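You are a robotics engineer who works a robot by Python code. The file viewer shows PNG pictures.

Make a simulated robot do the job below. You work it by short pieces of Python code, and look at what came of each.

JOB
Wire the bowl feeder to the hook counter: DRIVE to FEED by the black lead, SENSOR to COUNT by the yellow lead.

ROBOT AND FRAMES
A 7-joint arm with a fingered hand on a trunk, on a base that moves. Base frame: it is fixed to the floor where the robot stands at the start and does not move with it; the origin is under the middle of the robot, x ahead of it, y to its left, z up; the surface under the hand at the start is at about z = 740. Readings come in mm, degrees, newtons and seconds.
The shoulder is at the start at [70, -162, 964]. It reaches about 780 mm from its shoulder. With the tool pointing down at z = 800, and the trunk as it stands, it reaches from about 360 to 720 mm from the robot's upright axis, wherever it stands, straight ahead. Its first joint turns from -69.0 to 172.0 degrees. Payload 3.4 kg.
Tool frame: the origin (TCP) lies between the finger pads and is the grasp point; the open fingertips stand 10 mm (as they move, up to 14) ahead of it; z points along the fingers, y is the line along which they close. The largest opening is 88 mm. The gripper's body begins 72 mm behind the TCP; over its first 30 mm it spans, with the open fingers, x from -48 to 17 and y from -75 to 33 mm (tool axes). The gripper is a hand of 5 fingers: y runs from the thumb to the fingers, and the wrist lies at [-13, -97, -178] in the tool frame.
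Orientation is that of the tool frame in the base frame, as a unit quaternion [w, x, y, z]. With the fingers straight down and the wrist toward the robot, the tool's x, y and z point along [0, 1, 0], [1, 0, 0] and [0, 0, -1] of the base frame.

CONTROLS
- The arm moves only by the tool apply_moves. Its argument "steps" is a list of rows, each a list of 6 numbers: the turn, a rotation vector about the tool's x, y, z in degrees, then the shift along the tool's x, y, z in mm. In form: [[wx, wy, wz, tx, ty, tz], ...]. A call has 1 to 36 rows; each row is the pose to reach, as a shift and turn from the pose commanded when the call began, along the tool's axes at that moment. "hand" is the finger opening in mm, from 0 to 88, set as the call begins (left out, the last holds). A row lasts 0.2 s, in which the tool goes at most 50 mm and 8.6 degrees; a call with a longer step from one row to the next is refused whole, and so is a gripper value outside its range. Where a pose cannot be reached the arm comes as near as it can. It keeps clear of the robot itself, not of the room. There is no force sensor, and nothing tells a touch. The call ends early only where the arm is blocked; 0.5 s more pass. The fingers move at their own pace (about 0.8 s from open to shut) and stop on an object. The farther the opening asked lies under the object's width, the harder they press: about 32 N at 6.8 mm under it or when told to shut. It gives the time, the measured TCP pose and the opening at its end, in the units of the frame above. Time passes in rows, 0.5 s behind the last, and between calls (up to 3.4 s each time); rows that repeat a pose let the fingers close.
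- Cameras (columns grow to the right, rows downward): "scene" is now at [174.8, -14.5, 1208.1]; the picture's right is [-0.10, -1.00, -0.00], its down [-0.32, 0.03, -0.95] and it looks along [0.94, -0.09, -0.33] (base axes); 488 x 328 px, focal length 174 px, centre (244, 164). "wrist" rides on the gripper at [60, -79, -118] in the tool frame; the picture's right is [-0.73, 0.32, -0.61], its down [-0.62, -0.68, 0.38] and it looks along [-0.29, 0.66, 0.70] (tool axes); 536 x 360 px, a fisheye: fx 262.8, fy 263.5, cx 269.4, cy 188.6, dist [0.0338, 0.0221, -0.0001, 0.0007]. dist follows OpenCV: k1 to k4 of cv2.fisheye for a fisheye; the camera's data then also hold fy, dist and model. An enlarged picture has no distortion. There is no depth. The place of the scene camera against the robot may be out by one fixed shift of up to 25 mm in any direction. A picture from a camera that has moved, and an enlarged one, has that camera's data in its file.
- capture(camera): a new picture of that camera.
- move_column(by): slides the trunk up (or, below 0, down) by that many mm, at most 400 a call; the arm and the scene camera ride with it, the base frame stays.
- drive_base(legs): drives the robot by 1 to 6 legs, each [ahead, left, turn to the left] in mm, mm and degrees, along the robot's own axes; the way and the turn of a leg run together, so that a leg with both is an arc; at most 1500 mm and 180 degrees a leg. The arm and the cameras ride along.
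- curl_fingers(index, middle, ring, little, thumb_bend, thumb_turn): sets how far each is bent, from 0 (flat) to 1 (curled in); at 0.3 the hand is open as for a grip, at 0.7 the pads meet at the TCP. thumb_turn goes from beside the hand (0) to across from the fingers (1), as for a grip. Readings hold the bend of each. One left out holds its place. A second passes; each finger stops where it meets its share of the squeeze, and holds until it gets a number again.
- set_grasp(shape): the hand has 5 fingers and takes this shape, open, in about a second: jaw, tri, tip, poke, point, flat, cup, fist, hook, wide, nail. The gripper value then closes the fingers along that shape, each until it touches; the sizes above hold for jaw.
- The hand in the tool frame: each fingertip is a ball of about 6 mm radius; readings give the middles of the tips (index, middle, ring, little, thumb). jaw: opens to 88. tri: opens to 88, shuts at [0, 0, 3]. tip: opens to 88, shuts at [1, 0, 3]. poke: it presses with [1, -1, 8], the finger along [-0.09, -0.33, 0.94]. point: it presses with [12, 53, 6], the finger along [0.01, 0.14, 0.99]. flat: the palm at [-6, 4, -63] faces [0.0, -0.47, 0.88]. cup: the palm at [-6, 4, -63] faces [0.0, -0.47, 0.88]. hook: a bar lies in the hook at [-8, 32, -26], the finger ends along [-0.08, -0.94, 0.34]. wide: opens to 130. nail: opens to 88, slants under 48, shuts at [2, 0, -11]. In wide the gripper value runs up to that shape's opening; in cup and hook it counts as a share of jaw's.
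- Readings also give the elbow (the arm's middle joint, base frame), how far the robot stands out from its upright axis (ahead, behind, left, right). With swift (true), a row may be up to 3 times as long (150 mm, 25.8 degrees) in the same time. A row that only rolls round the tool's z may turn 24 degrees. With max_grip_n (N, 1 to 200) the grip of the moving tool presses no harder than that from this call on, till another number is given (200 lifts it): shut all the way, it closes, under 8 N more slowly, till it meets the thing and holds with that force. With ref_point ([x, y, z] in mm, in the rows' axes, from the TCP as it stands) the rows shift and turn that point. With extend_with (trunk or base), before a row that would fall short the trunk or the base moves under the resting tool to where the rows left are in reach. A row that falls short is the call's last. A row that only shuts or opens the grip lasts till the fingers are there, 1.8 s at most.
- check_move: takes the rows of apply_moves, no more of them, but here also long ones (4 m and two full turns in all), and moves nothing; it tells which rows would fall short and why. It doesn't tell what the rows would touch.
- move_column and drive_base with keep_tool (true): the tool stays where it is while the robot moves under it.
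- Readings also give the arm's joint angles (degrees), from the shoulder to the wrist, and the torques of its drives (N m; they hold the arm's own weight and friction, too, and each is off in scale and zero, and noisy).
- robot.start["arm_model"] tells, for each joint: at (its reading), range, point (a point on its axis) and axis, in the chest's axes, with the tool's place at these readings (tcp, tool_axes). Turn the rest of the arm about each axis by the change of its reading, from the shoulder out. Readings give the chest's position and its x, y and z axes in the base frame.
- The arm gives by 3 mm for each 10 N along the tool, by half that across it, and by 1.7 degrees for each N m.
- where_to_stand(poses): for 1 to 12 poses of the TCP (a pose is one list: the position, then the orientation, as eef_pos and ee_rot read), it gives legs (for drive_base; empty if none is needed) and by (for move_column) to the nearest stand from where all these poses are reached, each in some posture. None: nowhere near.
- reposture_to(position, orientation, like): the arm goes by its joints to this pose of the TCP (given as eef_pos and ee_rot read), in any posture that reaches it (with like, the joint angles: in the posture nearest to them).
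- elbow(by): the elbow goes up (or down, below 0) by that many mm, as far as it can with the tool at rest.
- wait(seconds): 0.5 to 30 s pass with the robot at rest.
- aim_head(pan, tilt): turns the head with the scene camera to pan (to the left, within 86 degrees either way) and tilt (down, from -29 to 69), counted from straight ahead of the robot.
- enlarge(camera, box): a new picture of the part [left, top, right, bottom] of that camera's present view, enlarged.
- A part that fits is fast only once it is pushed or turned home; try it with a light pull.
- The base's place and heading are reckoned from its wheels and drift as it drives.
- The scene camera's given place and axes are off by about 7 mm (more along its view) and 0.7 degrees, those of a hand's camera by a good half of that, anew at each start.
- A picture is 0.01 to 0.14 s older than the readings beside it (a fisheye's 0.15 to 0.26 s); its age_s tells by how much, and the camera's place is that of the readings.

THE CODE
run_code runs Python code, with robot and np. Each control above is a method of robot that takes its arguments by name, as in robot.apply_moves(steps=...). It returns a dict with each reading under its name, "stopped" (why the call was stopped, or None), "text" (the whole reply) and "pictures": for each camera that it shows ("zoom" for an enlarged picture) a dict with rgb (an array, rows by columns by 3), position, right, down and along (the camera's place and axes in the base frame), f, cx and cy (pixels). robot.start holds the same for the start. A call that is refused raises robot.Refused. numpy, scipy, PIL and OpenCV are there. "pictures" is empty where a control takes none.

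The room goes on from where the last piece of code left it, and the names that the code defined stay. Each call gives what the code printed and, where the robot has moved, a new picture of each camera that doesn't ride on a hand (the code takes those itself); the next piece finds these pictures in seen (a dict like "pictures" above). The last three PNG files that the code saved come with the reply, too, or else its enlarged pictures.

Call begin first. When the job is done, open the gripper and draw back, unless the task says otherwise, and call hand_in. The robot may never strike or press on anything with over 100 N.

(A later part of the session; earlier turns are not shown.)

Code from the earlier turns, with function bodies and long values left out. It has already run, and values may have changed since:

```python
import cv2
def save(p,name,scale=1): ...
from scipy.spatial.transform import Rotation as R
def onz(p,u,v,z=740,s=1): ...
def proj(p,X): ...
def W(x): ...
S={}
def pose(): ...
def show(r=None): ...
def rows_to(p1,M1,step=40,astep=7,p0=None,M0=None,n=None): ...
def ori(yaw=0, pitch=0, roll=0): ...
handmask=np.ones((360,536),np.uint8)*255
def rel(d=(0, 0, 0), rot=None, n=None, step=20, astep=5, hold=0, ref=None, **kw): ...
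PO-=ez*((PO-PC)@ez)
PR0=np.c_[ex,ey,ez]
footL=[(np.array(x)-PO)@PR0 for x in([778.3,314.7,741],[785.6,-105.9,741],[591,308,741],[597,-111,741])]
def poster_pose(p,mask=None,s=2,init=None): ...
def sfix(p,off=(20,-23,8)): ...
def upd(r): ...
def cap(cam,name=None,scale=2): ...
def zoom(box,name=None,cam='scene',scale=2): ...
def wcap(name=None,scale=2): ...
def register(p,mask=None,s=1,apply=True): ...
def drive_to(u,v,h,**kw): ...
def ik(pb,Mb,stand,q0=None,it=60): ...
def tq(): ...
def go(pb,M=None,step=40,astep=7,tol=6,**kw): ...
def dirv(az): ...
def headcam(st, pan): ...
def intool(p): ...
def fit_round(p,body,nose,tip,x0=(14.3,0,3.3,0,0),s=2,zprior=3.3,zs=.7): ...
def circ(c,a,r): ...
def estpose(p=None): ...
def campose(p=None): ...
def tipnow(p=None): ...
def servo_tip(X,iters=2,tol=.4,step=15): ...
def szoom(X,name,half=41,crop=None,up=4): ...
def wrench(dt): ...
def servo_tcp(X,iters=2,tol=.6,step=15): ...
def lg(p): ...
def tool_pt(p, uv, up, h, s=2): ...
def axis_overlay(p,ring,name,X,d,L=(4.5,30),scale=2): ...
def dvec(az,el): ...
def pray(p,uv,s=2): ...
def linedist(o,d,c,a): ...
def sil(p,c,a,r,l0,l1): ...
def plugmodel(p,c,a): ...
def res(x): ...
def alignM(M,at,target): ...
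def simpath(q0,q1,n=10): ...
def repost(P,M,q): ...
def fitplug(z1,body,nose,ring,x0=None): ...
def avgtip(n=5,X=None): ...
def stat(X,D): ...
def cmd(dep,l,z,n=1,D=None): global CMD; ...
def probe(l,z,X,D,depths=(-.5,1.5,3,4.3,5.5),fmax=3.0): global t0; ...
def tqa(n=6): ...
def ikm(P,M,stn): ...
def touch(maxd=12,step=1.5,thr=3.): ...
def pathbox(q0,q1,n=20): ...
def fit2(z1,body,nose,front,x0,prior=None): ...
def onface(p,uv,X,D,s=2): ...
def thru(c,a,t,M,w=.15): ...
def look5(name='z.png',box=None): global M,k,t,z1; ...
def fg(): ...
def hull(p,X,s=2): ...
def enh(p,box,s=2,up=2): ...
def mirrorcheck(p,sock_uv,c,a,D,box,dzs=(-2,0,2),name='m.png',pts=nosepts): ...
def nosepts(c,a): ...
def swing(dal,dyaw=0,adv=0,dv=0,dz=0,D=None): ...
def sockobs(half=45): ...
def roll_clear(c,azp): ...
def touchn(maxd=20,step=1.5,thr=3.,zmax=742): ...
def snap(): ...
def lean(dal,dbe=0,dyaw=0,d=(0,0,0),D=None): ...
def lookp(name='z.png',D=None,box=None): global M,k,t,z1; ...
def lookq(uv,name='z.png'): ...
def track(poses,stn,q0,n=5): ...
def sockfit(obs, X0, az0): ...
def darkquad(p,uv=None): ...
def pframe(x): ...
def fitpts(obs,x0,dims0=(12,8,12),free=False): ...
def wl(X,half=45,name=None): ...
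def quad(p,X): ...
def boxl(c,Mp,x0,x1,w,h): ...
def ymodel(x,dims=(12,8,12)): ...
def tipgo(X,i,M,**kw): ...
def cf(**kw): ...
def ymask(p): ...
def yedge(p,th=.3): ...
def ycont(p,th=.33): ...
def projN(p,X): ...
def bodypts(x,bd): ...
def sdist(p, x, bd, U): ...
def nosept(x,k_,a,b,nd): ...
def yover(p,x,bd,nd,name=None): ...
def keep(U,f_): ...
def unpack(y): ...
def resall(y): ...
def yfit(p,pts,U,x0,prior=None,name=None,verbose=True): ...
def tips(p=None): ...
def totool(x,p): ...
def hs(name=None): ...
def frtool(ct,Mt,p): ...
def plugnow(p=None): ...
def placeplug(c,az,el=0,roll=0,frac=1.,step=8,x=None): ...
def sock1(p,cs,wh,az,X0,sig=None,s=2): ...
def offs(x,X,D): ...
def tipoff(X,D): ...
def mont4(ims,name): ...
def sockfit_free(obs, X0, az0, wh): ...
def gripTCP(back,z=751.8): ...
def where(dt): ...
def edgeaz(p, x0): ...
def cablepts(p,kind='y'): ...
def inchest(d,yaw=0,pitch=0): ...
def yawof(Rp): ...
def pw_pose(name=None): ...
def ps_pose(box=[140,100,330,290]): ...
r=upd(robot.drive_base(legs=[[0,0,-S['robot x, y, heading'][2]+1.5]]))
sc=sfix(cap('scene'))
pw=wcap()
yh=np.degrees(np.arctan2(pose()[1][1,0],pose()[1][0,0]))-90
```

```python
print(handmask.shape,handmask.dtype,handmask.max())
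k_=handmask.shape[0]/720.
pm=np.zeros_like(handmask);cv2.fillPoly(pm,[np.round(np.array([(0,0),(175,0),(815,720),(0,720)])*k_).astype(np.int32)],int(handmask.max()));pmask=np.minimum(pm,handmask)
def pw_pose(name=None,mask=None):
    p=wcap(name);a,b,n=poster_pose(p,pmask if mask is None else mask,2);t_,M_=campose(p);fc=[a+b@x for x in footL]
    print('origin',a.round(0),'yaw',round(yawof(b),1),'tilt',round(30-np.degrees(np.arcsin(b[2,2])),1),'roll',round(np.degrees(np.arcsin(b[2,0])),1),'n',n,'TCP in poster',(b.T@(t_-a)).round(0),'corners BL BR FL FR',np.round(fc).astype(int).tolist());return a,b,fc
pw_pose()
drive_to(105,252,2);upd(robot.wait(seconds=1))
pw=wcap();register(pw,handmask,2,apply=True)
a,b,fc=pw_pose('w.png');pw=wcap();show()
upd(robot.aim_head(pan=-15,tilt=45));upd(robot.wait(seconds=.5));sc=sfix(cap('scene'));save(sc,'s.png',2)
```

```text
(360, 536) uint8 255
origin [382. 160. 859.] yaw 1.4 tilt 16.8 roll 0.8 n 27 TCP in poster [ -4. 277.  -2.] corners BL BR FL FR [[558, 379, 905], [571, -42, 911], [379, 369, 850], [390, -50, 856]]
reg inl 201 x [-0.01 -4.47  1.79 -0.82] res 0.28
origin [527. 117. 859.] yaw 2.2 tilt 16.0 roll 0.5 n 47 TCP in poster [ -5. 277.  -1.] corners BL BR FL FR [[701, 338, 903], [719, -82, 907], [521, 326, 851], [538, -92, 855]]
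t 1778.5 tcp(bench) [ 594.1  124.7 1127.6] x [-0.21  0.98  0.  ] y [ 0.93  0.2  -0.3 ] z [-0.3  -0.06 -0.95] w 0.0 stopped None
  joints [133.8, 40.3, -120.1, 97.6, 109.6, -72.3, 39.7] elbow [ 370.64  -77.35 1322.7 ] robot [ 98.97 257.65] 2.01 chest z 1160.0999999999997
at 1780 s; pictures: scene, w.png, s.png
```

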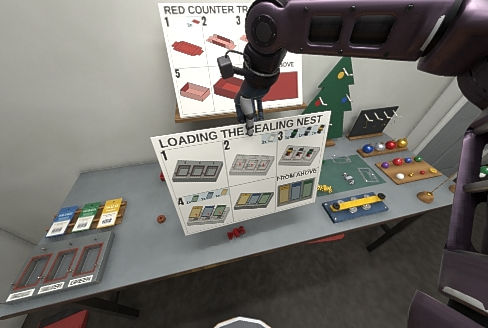

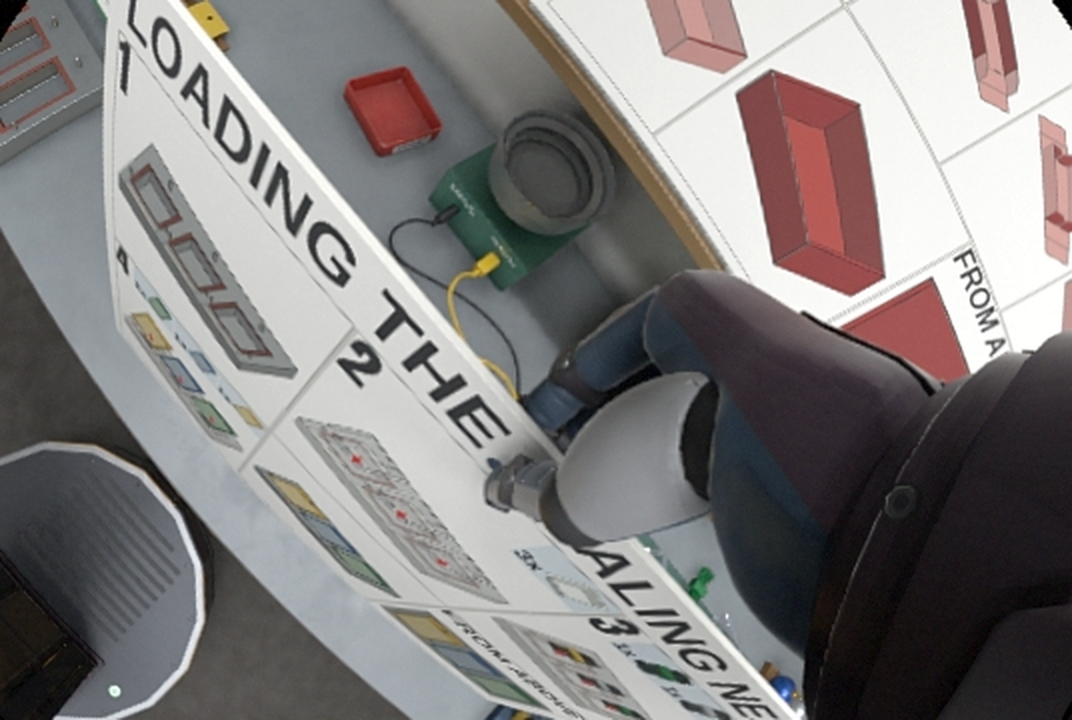

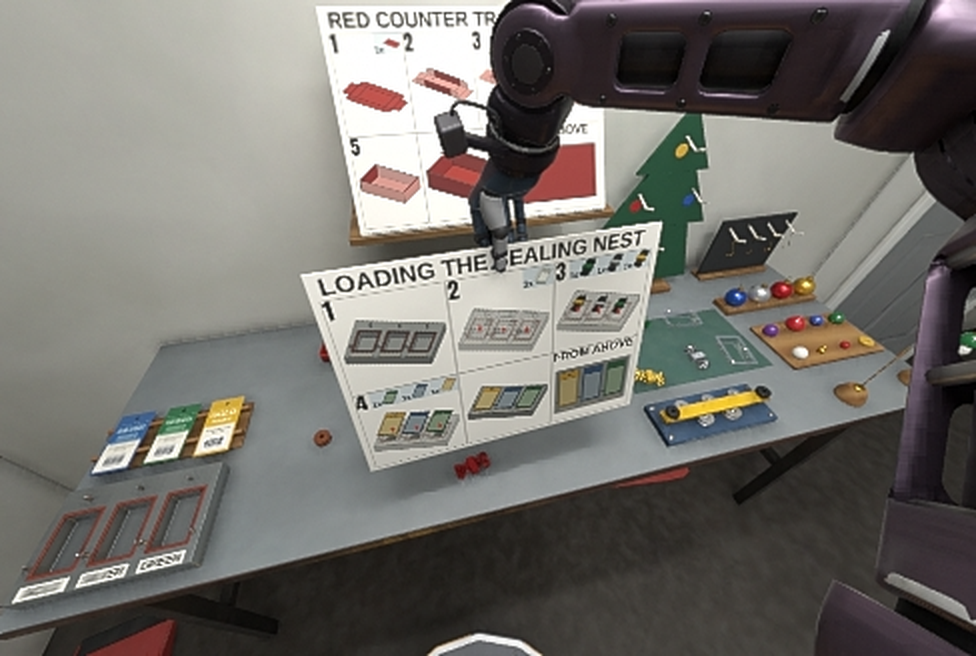

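```python
tgt=np.array([567.5,98.3]);fm=(fc[2]+fc[3])/2
rel((tgt[0]+2.5-fm[0],tgt[1]-fm[1],0),rot=(.4,0,.9-yawof(b)),ref=fm,step=8);upd(robot.wait(seconds=.6))
rel((0,0,768-fm[2]),step=10);upd(robot.wait(seconds=1))
pw=wcap();register(pw,handmask,2,apply=False)
a,b,fc=pw_pose('w.png');ps_pose([140,120,350,280]);show()
sz=szoom(np.array([570,150,750]),'s.png',half=70,up=2)
```

```text
reg inl 23 x [-4.33e+01 -3.90e+09  6.21e+09  3.33e+09] res 5.19
origin [560. 102. 774.] yaw -1.7 tilt 14.8 roll 0.1 n 40 TCP in poster [ -3. 279.  -0.] corners BL BR FL FR [[750, 310, 816], [739, -110, 817], [569, 312, 768], [556, -107, 769]]
scene origin [555. 101. 779.] yaw -1.3 tilt 14.2 roll -0.0 n 623
t 1787.0 tcp(bench) [ 632.7  104.  1043.1] x [-0.19  0.98  0.01] y [ 0.94  0.18 -0.3 ] z [-0.29 -0.05 -0.95] w 0.0 stopped None
  joints [123.6, 41.0, -123.9, 94.5, 102.0, -62.8, 39.0] elbow [ 396.29  -80.52 1285.2 ] robot [ 98.97 257.65] 2.01 chest z 1159.1999999999998
at 1787 s; pictures: scene, w.png, s.png
```

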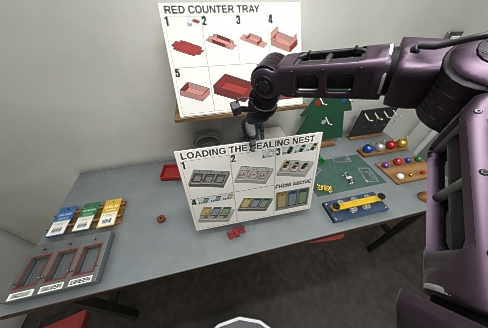

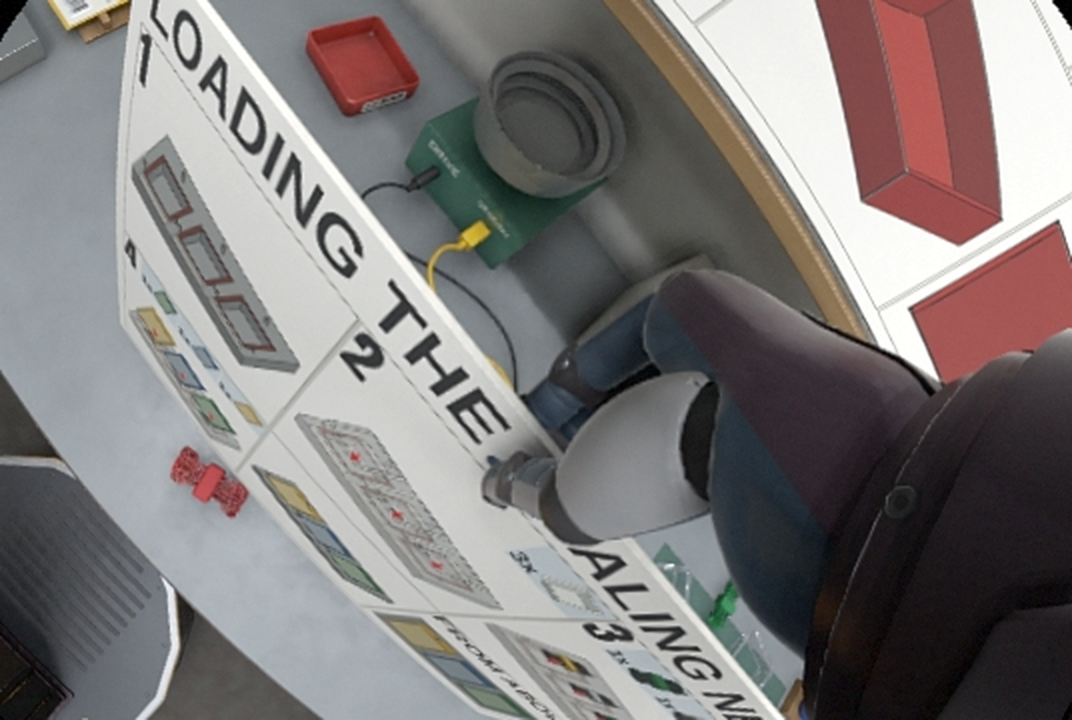

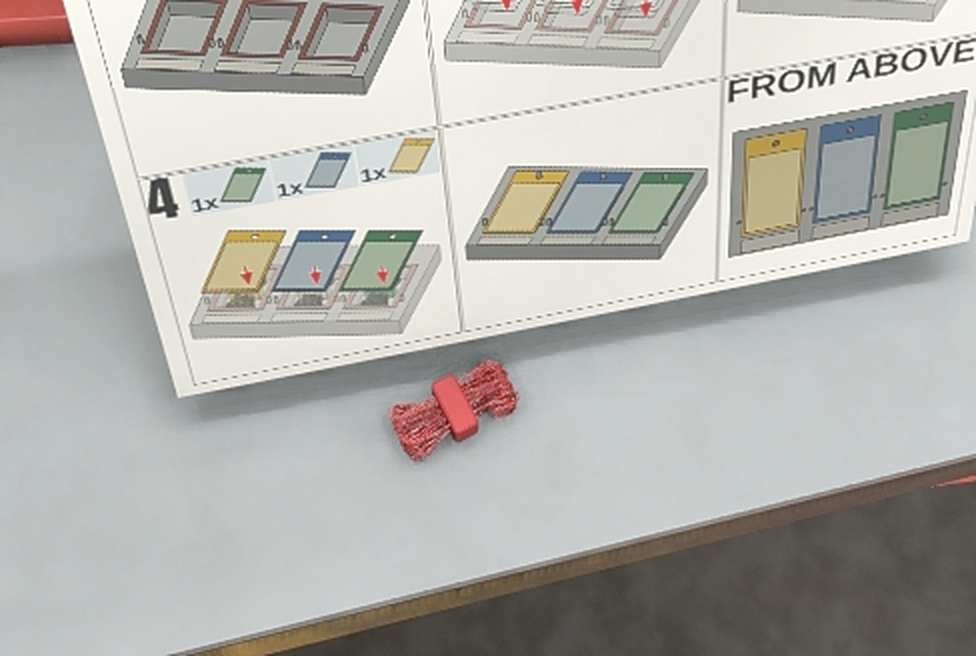

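```python
pw=wcap();print('bow',[onz(pw,*uv,748,2).round(0)[:2].tolist() for uv in [(187,447),(247,492),(233,516),(171,478)]],'DRIVE',onz(pw,437,172,781,2),'SENSOR',onz(pw,486,228,781,2),'yellow',onz(pw,432,285,778,2))
fm=(fc[2]+fc[3])/2
rel((6,-3,0),rot=(0,0,2),ref=fm,n=5);upd(robot.wait(seconds=.6));t0=tq()
rel((0,0,-15),n=4);a,b,fc=pw_pose()
rel((0,0,741.5-(fc[2][2]+fc[3][2])/2),n=5);print(wrench(tq()-t0).round(1));a,b,fc=pw_pose('w.png');ps_pose([140,120,350,280]);show()
sz=szoom(np.array([570,150,750]),'s.png',half=70,up=2)
```

```text
bow [[546.0, 208.0], [558.0, 151.0], [537.0, 145.0], [521.0, 199.0]] DRIVE [854.88 257.66 781.  ] SENSOR [857.86 188.94 781.  ] yellow [780.71 177.84 778.  ]
origin [566.  96. 759.] yaw 0.2 tilt 15.1 roll 0.6 n 47 TCP in poster [ -4. 278.  -1.] corners BL BR FL FR [[749, 311, 800], [752, -109, 804], [568, 306, 751], [570, -113, 755]]
[ 0.6  0.1 -0.7]
origin [567.  95. 751.] yaw -0.4 tilt 14.7 roll 0.8 n 60 TCP in poster [ -3. 277.  -1.] corners BL BR FL FR [[751, 308, 789], [750, -113, 796], [570, 304, 742], [568, -115, 747]]
scene origin [561.  95. 752.] yaw 0.0 tilt 13.8 roll 0.2 n 556
t 1793.7 tcp(bench) [ 640.4  101.6 1017.2] x [-0.22  0.97  0.02] y [ 0.93  0.22 -0.3 ] z [-0.3  -0.05 -0.95] w 0.0 stopped None
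  joints [120.1, 40.8, -125.0, 92.9, 101.3, -59.2, 35.8] elbow [ 404.05  -83.53 1271.2 ] robot [ 98.97 257.65] 2.01 chest z 1159.9999999999998
at 1794 s; pictures: scene, w.png, s.png
```

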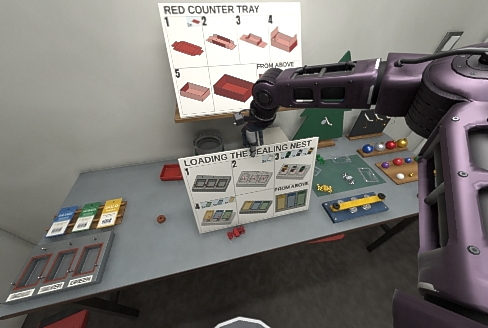

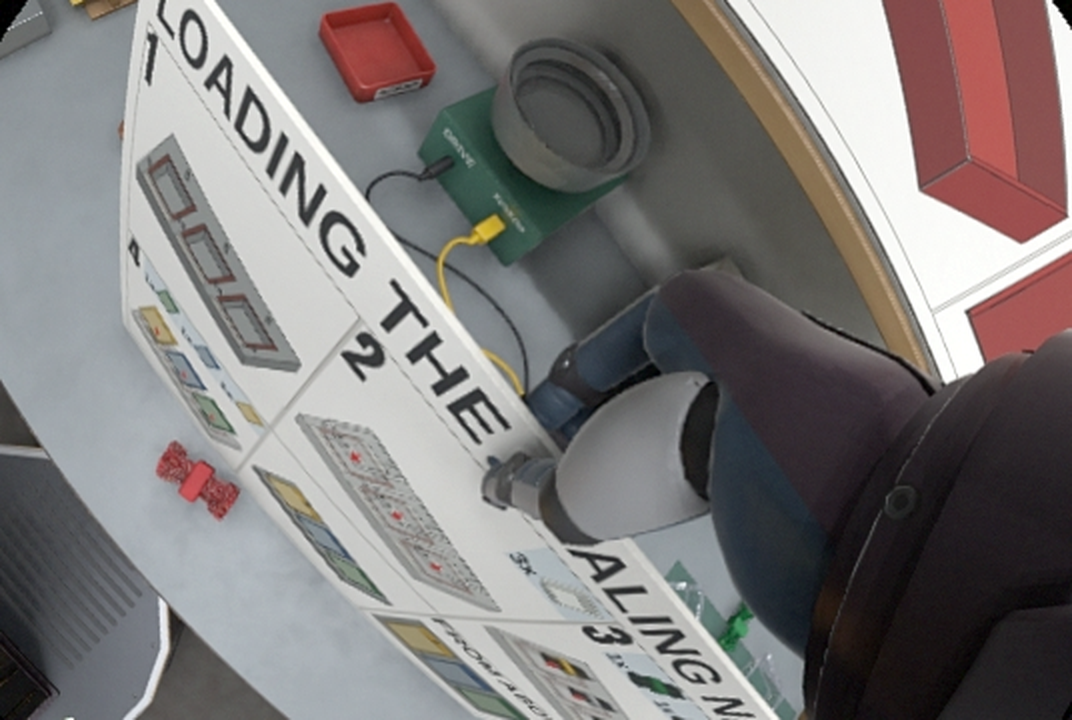

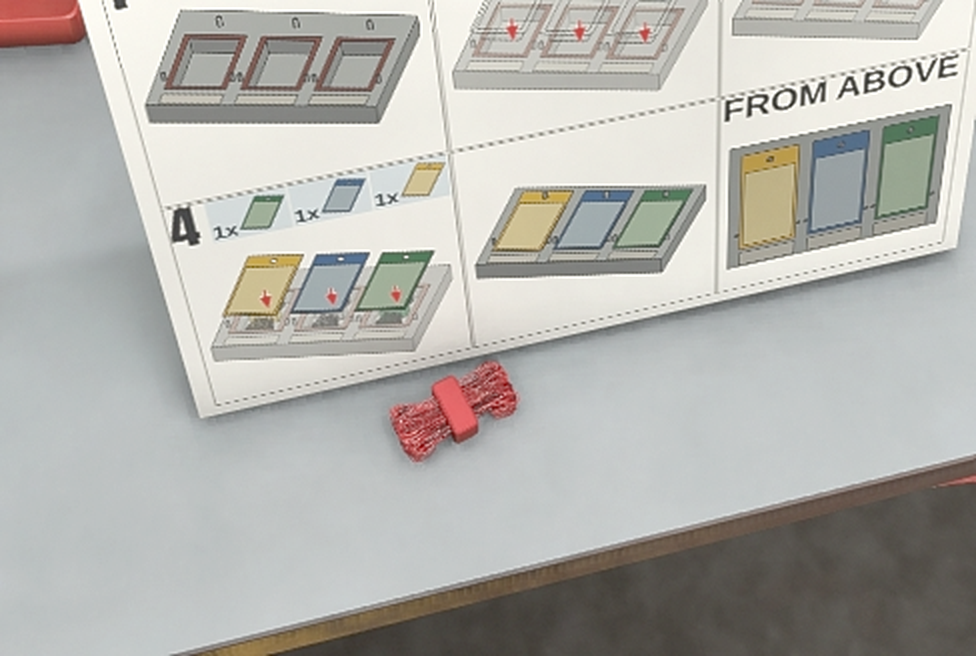

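```python
rel((0,1,-4.5),rot=(.5,0,0),n=3);print(wrench(tq()-t0).round(1))
piv=np.array([569.5,95,741.]);p_,M_=pose();r0=p_-piv
def arcrows(r0,a0,a1,n):
    f=lambda a:R.from_rotvec([0,np.radians(a),0]).as_matrix()@r0
    p_,M_=pose();return [[0,0,0]+[float(v) for v in M_.T@(f(a)-f(a0))] for a in np.linspace(a0,a1,n+1)[1:]]
upd(robot.apply_moves(steps=arcrows(r0,0,8,8)));print(wrench(tq()-t0).round(1));a,b,fc=pw_pose('w1.png')
upd(robot.apply_moves(steps=arcrows(r0,8,13,7)));print(wrench(tq()-t0).round(1));a,b,fc=pw_pose('w.png');ps_pose([140,120,350,280]);show()
```

```text
[ 0.6 -0.2  2.7]
[0.7 1.4 1.3]
origin [563. 103. 747.] yaw -0.2 tilt 5.5 roll -0.1 n 157 TCP in poster [ -4. 277.   0.] corners BL BR FL FR [[752, 316, 759], [751, -105, 758], [565, 313, 741], [563, -106, 740]]
[ 0.1  0.7 -0.5]
origin [564. 102. 747.] yaw -0.5 tilt 0.7 roll 0.1 n 227 TCP in poster [ -4. 276.   1.] corners BL BR FL FR [[754, 314, 743], [752, -106, 744], [567, 312, 740], [563, -107, 741]]
scene origin [561. 104. 750.] yaw 0.1 tilt 0.3 roll -0.7 n 612
t 1799.6 tcp(bench) [699.  105.9 989.4] x [-0.22  0.97  0.02] y [ 0.93  0.22 -0.31] z [-0.3  -0.05 -0.95] w 0.0 stopped None
  joints [109.9, 33.1, -121.0, 73.4, 104.4, -58.8, 25.3] elbow [ 437.64  -42.12 1238.  ] robot [ 98.97 257.65] 2.01 chest z 1160.0999999999997
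at 1800 s; pictures: scene, w1.png, w.png
```

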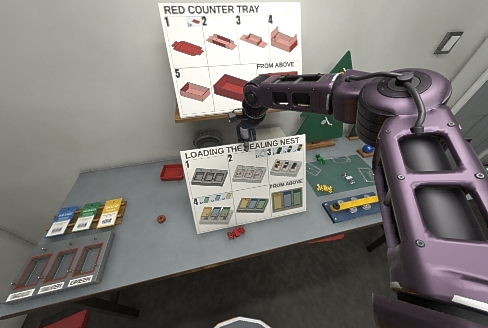

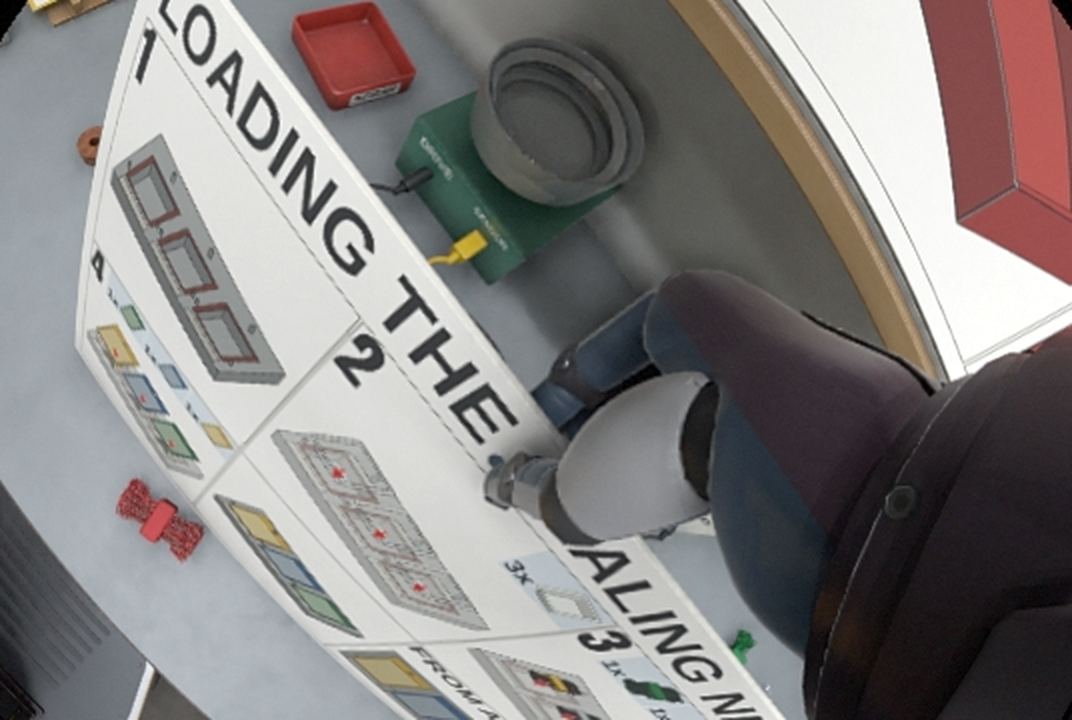

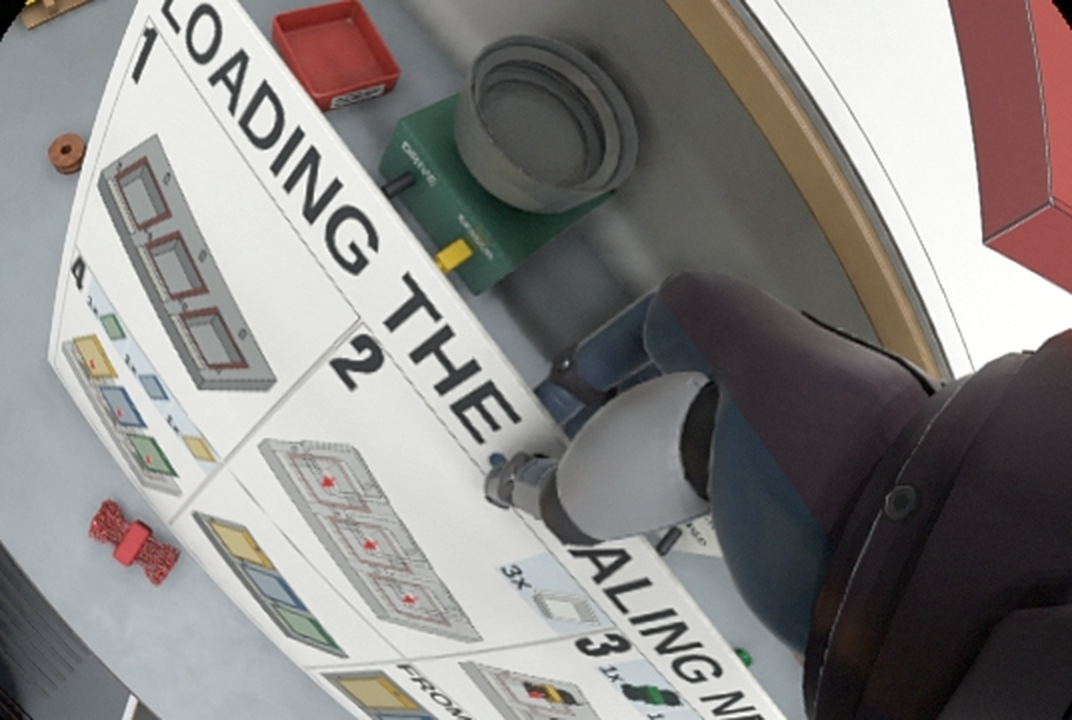

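```python
rel((3,0,-1.5),n=2);rel((12,-4,0),rot=(0,0,1),n=6);print(wrench(tq()-t0).round(1));a,b,fc=pw_pose()
rel((0,0,0),n=1,hold=4,hand=42);a,b,fc=pw_pose('w1.png');t_,M_=campose()
print([ (b.T@(t_+M_@np.array(S['fingertips'][i])-a)).round(0).tolist() for i in range(5)])
yh=np.degrees(np.arctan2(pose()[1][1,0],pose()[1][0,0]))-90
go(pose()[0],ori(yh-8,-2),astep=3);t_,M_=campose()
print([ (b.T@(t_+M_@np.array(S['fingertips'][i])-a)).round(0).tolist() for i in range(5)]);show();pw=wcap('w.png')
```

```text
[ 0.5  1.  -0.6]
origin [575. 100. 746.] yaw -1.5 tilt 0.2 roll 0.1 n 250 TCP in poster [ -4. 277.   1.] corners BL BR FL FR [[769, 308, 740], [759, -113, 741], [582, 309, 739], [570, -110, 740]]
origin [575. 100. 748.] yaw -0.7 tilt 0.0 roll 0.1 n 234 TCP in poster [ -2. 277.  -1.] corners BL BR FL FR [[766, 312, 742], [762, -109, 742], [578, 310, 741], [573, -109, 742]]
[[-13.0, 279.0, -26.0], [1.0, 280.0, -29.0], [13.0, 285.0, -32.0], [25.0, 297.0, -34.0], [5.0, 269.0, 26.0]]
[[-10.0, 286.0, -25.0], [4.0, 286.0, -26.0], [18.0, 290.0, -26.0], [30.0, 301.0, -24.0], [1.0, 261.0, 24.0]]
t 1806.6 tcp(bench) [713.8  99.7 987.6] x [-0.1   0.99 -0.  ] y [ 0.99  0.1  -0.04] z [-0.04 -0.01 -1.  ] w 41.7 stopped None
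  joints [111.7, 39.1, -123.4, 87.9, 79.8, -47.0, 52.1] elbow [ 421.64  -72.45 1241.3 ] robot [ 98.97 257.65] 2.01 chest z 1161.4999999999998
at 1807 s; pictures: scene, w1.png, w.png
```

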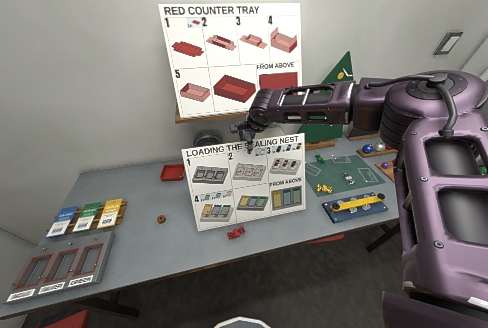

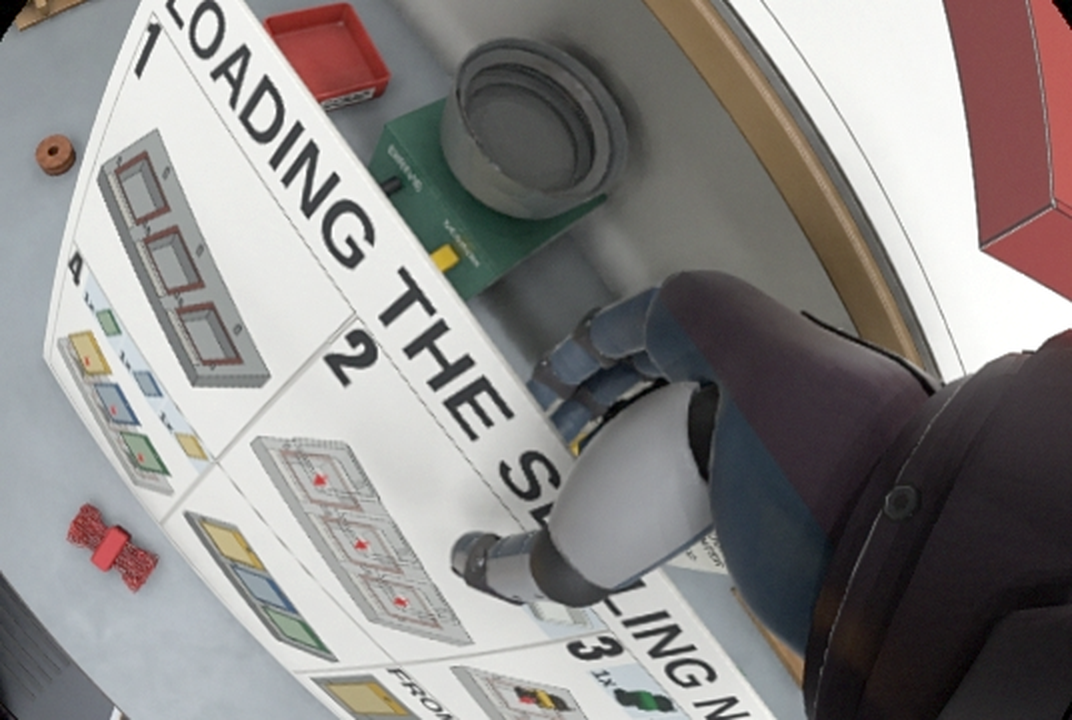

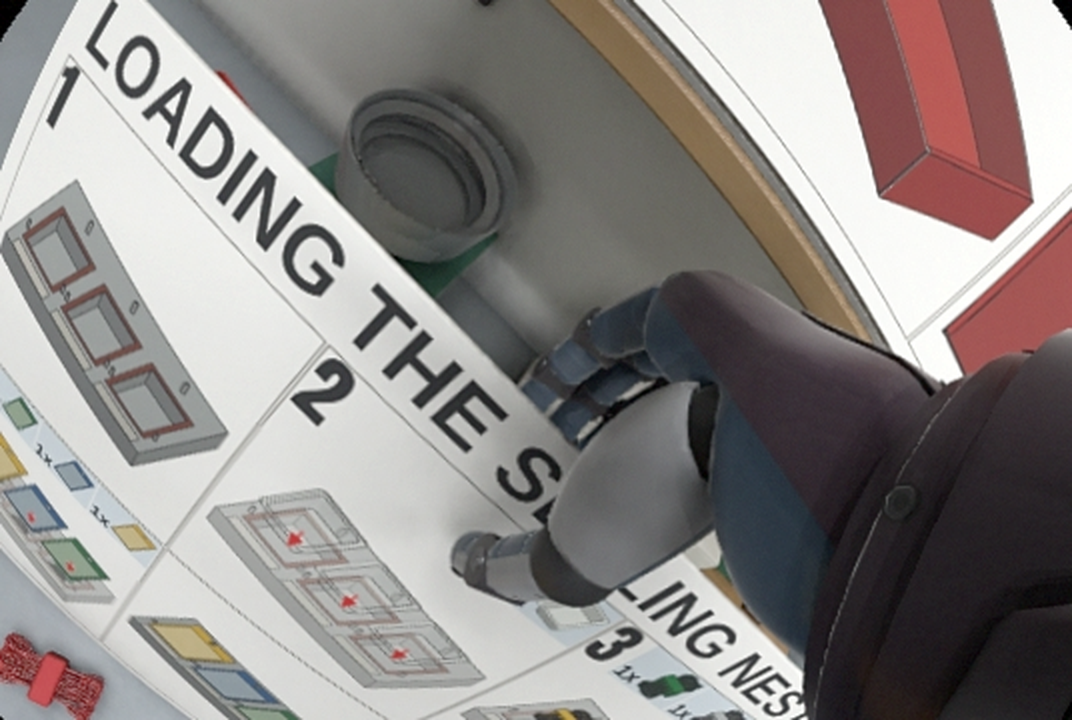

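```python
t0=tq();rel((7,0,50),step=8);print(wrench(tq()-t0).round(1))
rel((-90,0,25),step=15);rel((-90,0,10),step=20);show()
pw=wcap('w.png');register(pw,handmask,2,apply=True)
pm2=handmask.copy();pm2[:170,330:]=0
a,b,fc=pw_pose(None,pm2);print('original',PO,yawof(PR0))
```

```text
[ 0.8  0.1 -0.8]
t 1812.9 tcp(bench) [ 541.4  100.4 1073.6] x [-0.1   0.99 -0.  ] y [ 0.99  0.1  -0.04] z [-0.04 -0.01 -1.  ] w 41.7 stopped None
  joints [135.1, 57.8, -121.7, 130.3, 79.4, -67.1, 69.6] elbow [ 323.55 -146.05 1279.2 ] robot [ 98.97 257.65] 2.01 chest z 1159.9999999999998
reg inl 766 x [ 0.16  0.76  0.98 -0.38] res 0.18
origin [574. 100. 748.] yaw -0.6 tilt -0.0 roll 0.1 n 1511 TCP in poster [ -0. 265. 190.] corners BL BR FL FR [[765, 312, 742], [761, -109, 742], [577, 310, 741], [572, -109, 742]]
original [593.25  98.3  747.53] 0.9346788977640234
at 1814 s; pictures: scene, w.png
```

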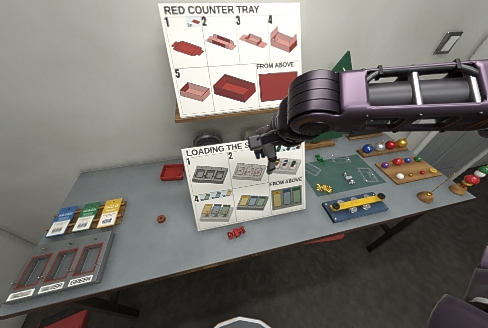

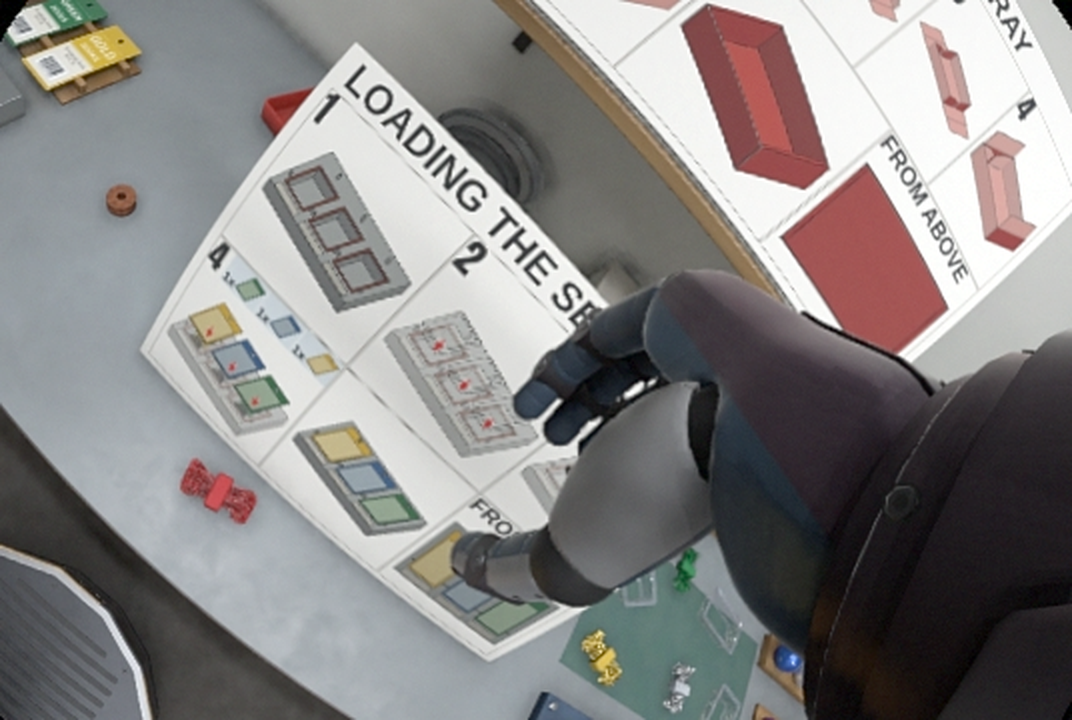

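```python
r = robot.wait(seconds=0.5)
print(r['text'])
```

```text
time: 1814.4
eef_pos: [640.1, -477.5, 1073.1]
ee_rot: [-0.017, 0.902, 0.431, -0.009]
gripper_width: 41.7
shape: jaw
bend: [0.51, 0.51, 0.51, 0.51, 0.5, 1.0]
fingertips: [[5.3, 27.1, 2.8], [-8.9, 26.9, 3.2], [-22.3, 27.1, -0.1], [-35.5, 28.9, -10.3], [0.4, -28.3, 2.1]]
joint angles: [135.0, 57.8, -121.7, 130.3, 79.4, -67.0, 69.6]
joint torques: [6.4, -6.39, 5.53, -1.6, -0.42, 0.14, 0.08]
elbow: [311.8, -499.4, 1279.2]
trunk travel left (down, up): [-646.0, 294.0]
robot x, y, heading: [436.2, -54.5, -42.7]
stands out: [495.0, 261.0, 261.0, 482.0]
chest position: [432.0, -55.9, 1160.0]
chest axes: [[0.735, -0.6781, -0.0004], [0.6781, 0.735, 0.0019], [-0.0009, -0.0017, 1.0]]
head pan, tilt: [-15.0, 45.0]
at 1814 s; pictures: scene
```

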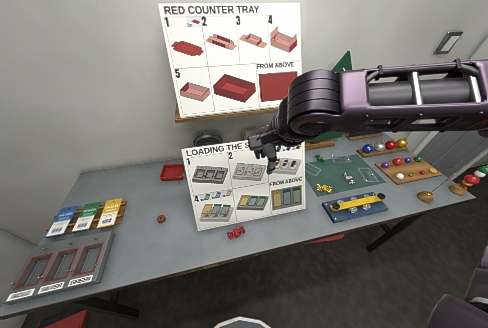

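```python
upd(r); show()
M=pose()[1]
for tgt in [(541,100,1160),(700,100,1160),(700,-20,1160)]:
    rows=rows_to(np.array(tgt,float),M,40,7)
    print(tgt, robot.check_move(steps=rows)['text'][:400])
```

```text
t 1814.4 tcp(bench) [ 542.2  100.7 1073.1] x [-0.1   0.99 -0.  ] y [ 0.99  0.1  -0.04] z [-0.04 -0.01 -1.  ] w 41.7 stopped None
  joints [135.0, 57.8, -121.7, 130.3, 79.4, -67.0, 69.6] elbow [ 324.98 -146.38 1279.2 ] robot [ 99.3  256.71] 2.17 chest z 1159.9999999999998
(541, 100, 1160) every row is in reach
fingertips at the last pose, as now bent (base frame): [[661.0, -490.0, 1155.0], [653.0, -501.0, 1155.0], [644.0, -512.0, 1158.0], [638.0, -524.0, 1169.0], [616.0, -460.0, 1158.0]]
(700, 100, 1160) every row is in reach
fingertips at the last pose, as now bent (base frame): [[774.0, -602.0, 1156.0], [766.0, -613.0, 1156.0], [757.0, -624.0, 1159.0], [751.0, -636.0, 1170.0], [728.0, -572.0, 1159.0]]
(700, -20, 1160) every row is in reach
fingertips at the last pose, as now bent (base frame): [[690.0, -687.0, 1156.0], [681.0, -698.0, 1156.0], [672.0, -709.0, 1159.0], [666.0, -721.0, 1170.0], [644.0, -657.0, 1159.0]]
at 1814 s; pictures: scene
```

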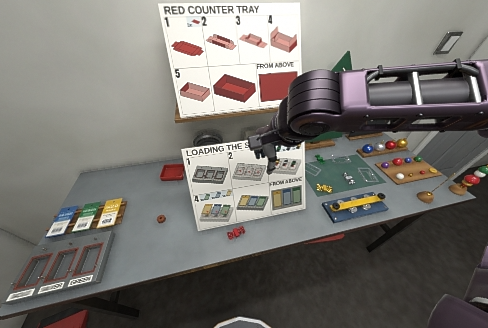

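```python
M=pose()[1]
go((541,100,1130),M,step=30)
go((690,100,1130),M,step=25)
show()
p=wcap('a.png')
for nm,X in dict(DRIVE=(845,262,781),SENSOR=(845,192,781),COUNT=(845,11,781),FEED=(845,-107,781)).items():
    print(nm,proj(p,np.array(X,float)))
wl(np.array((835,227,781.)),45,'b.png')
wl(np.array((835,-30,781.)),55,'c.png')
```

```text
t 1817.0 tcp(bench) [ 690.2  102.  1130.7] x [-0.11  0.99 -0.  ] y [ 0.99  0.11 -0.04] z [-0.04 -0.01 -1.  ] w 41.7 stopped None
  joints [125.9, 40.4, -116.0, 87.3, 93.8, -63.3, 42.2] elbow [ 391.75  -78.37 1297.7 ] robot [ 99.3  256.71] 2.17 chest z 1160.5999999999997
DRIVE [135.53 158.65]
SENSOR [160.18 183.76]
COUNT [225.34 245.4 ]
FEED [264.49 279.39]
at 1819 s; pictures: scene, a.png, b.png, c.png
```

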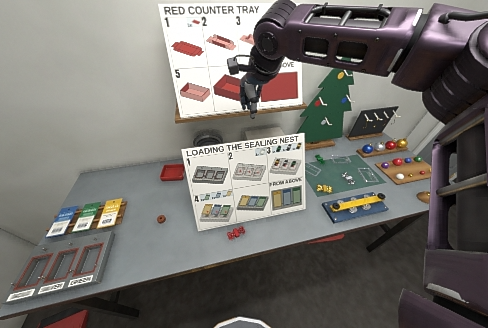

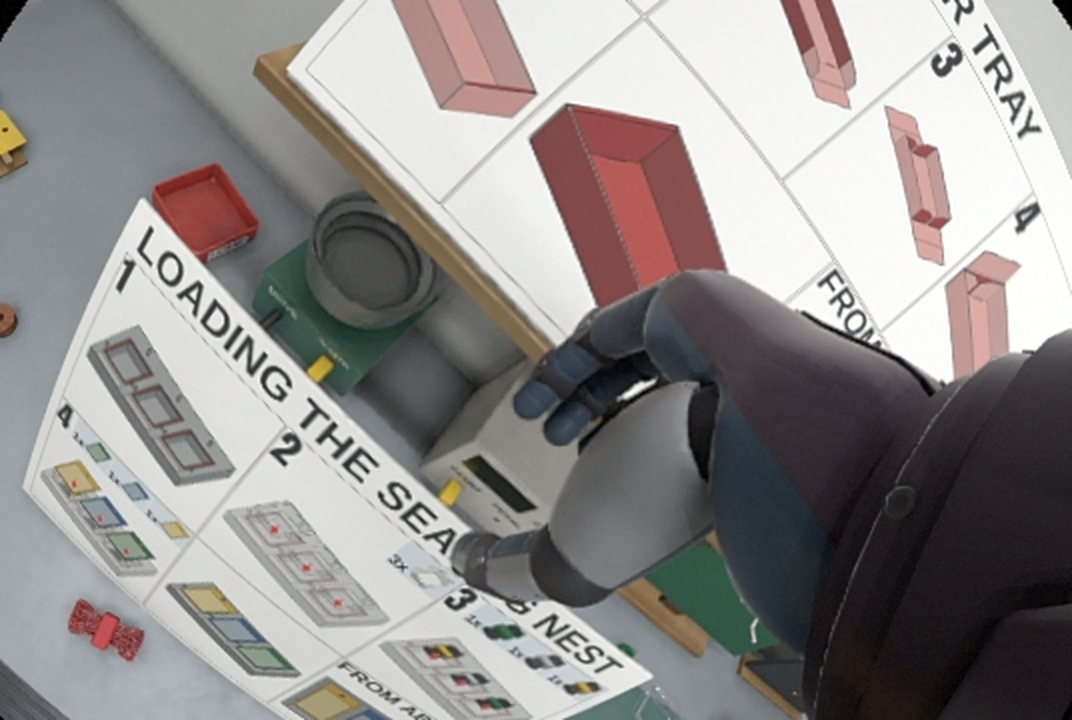

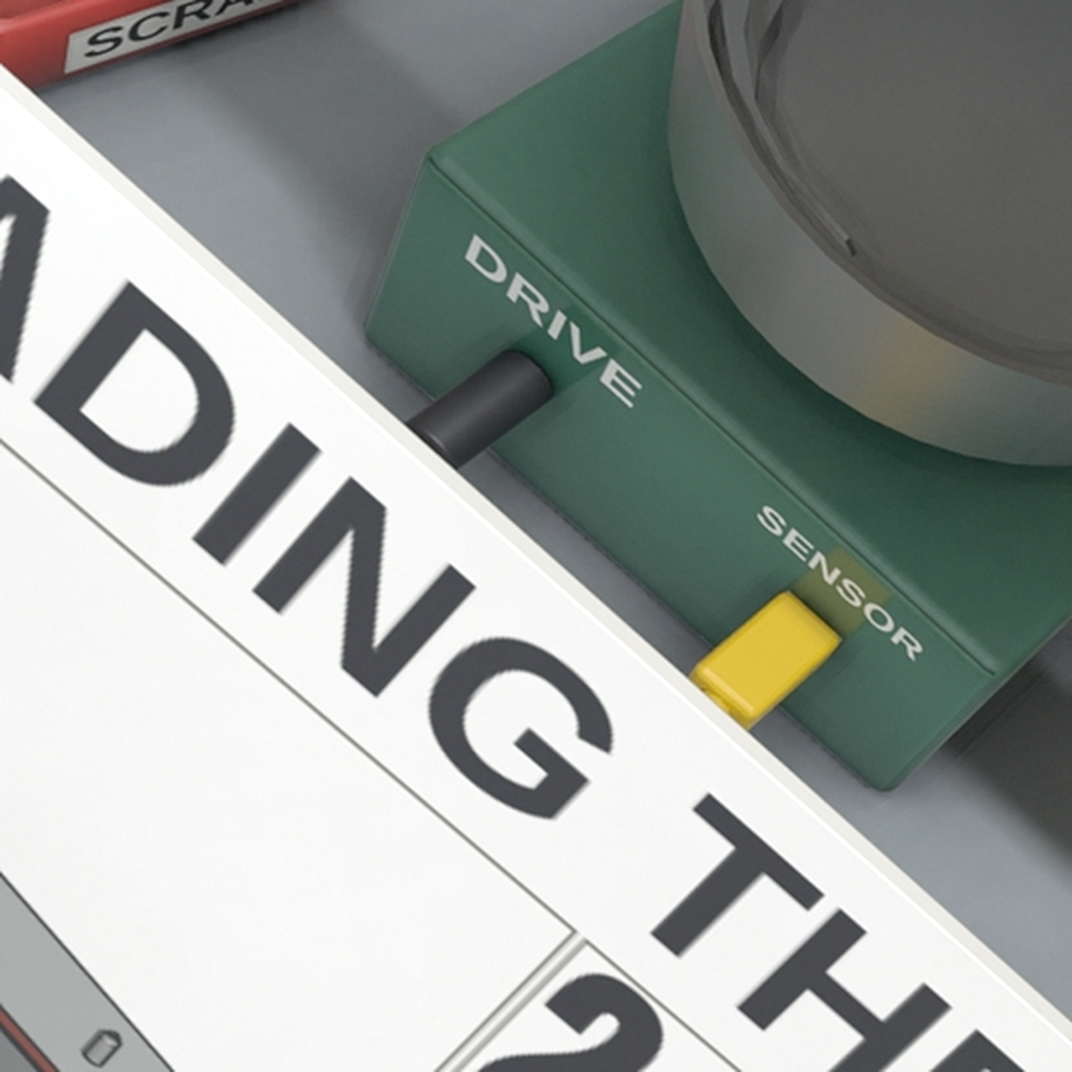

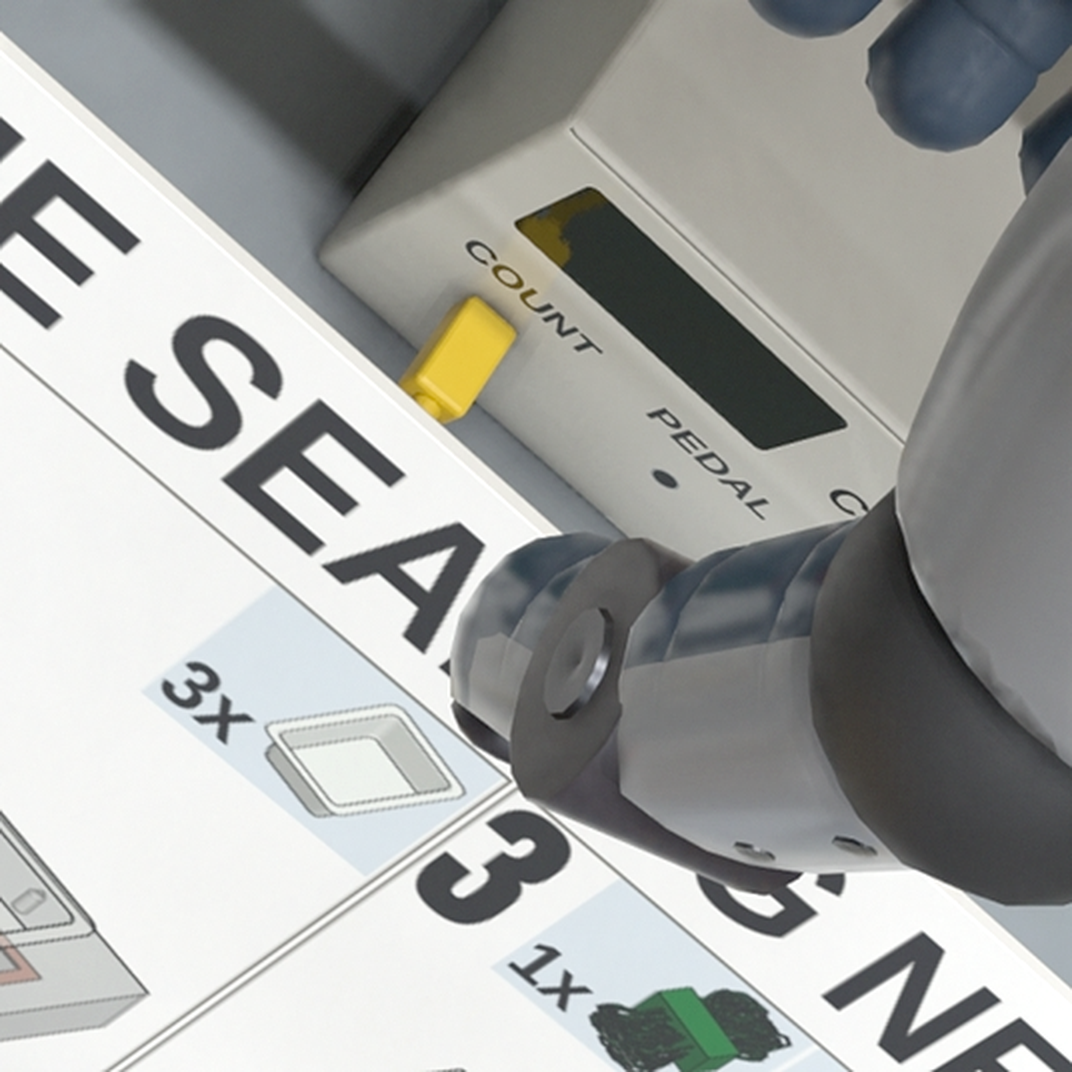

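```python
go((695,-20,1135),M,step=25)
show()
p=wcap('a.png')
wl(np.array((840,-85,781.)),45,'b.png')
```

```text
t 1820.2 tcp(bench) [ 694.2  -20.7 1134.7] x [-0.11  0.99 -0.  ] y [ 0.99  0.11 -0.03] z [-0.03 -0.01 -1.  ] w 41.7 stopped None
  joints [126.4, 51.7, -117.1, 78.4, 98.7, -63.9, 20.8] elbow [ 356.85 -123.12 1276.1 ] robot [ 99.3  256.71] 2.17 chest z 1158.9999999999998
at 1821 s; pictures: scene, a.png, b.png
```

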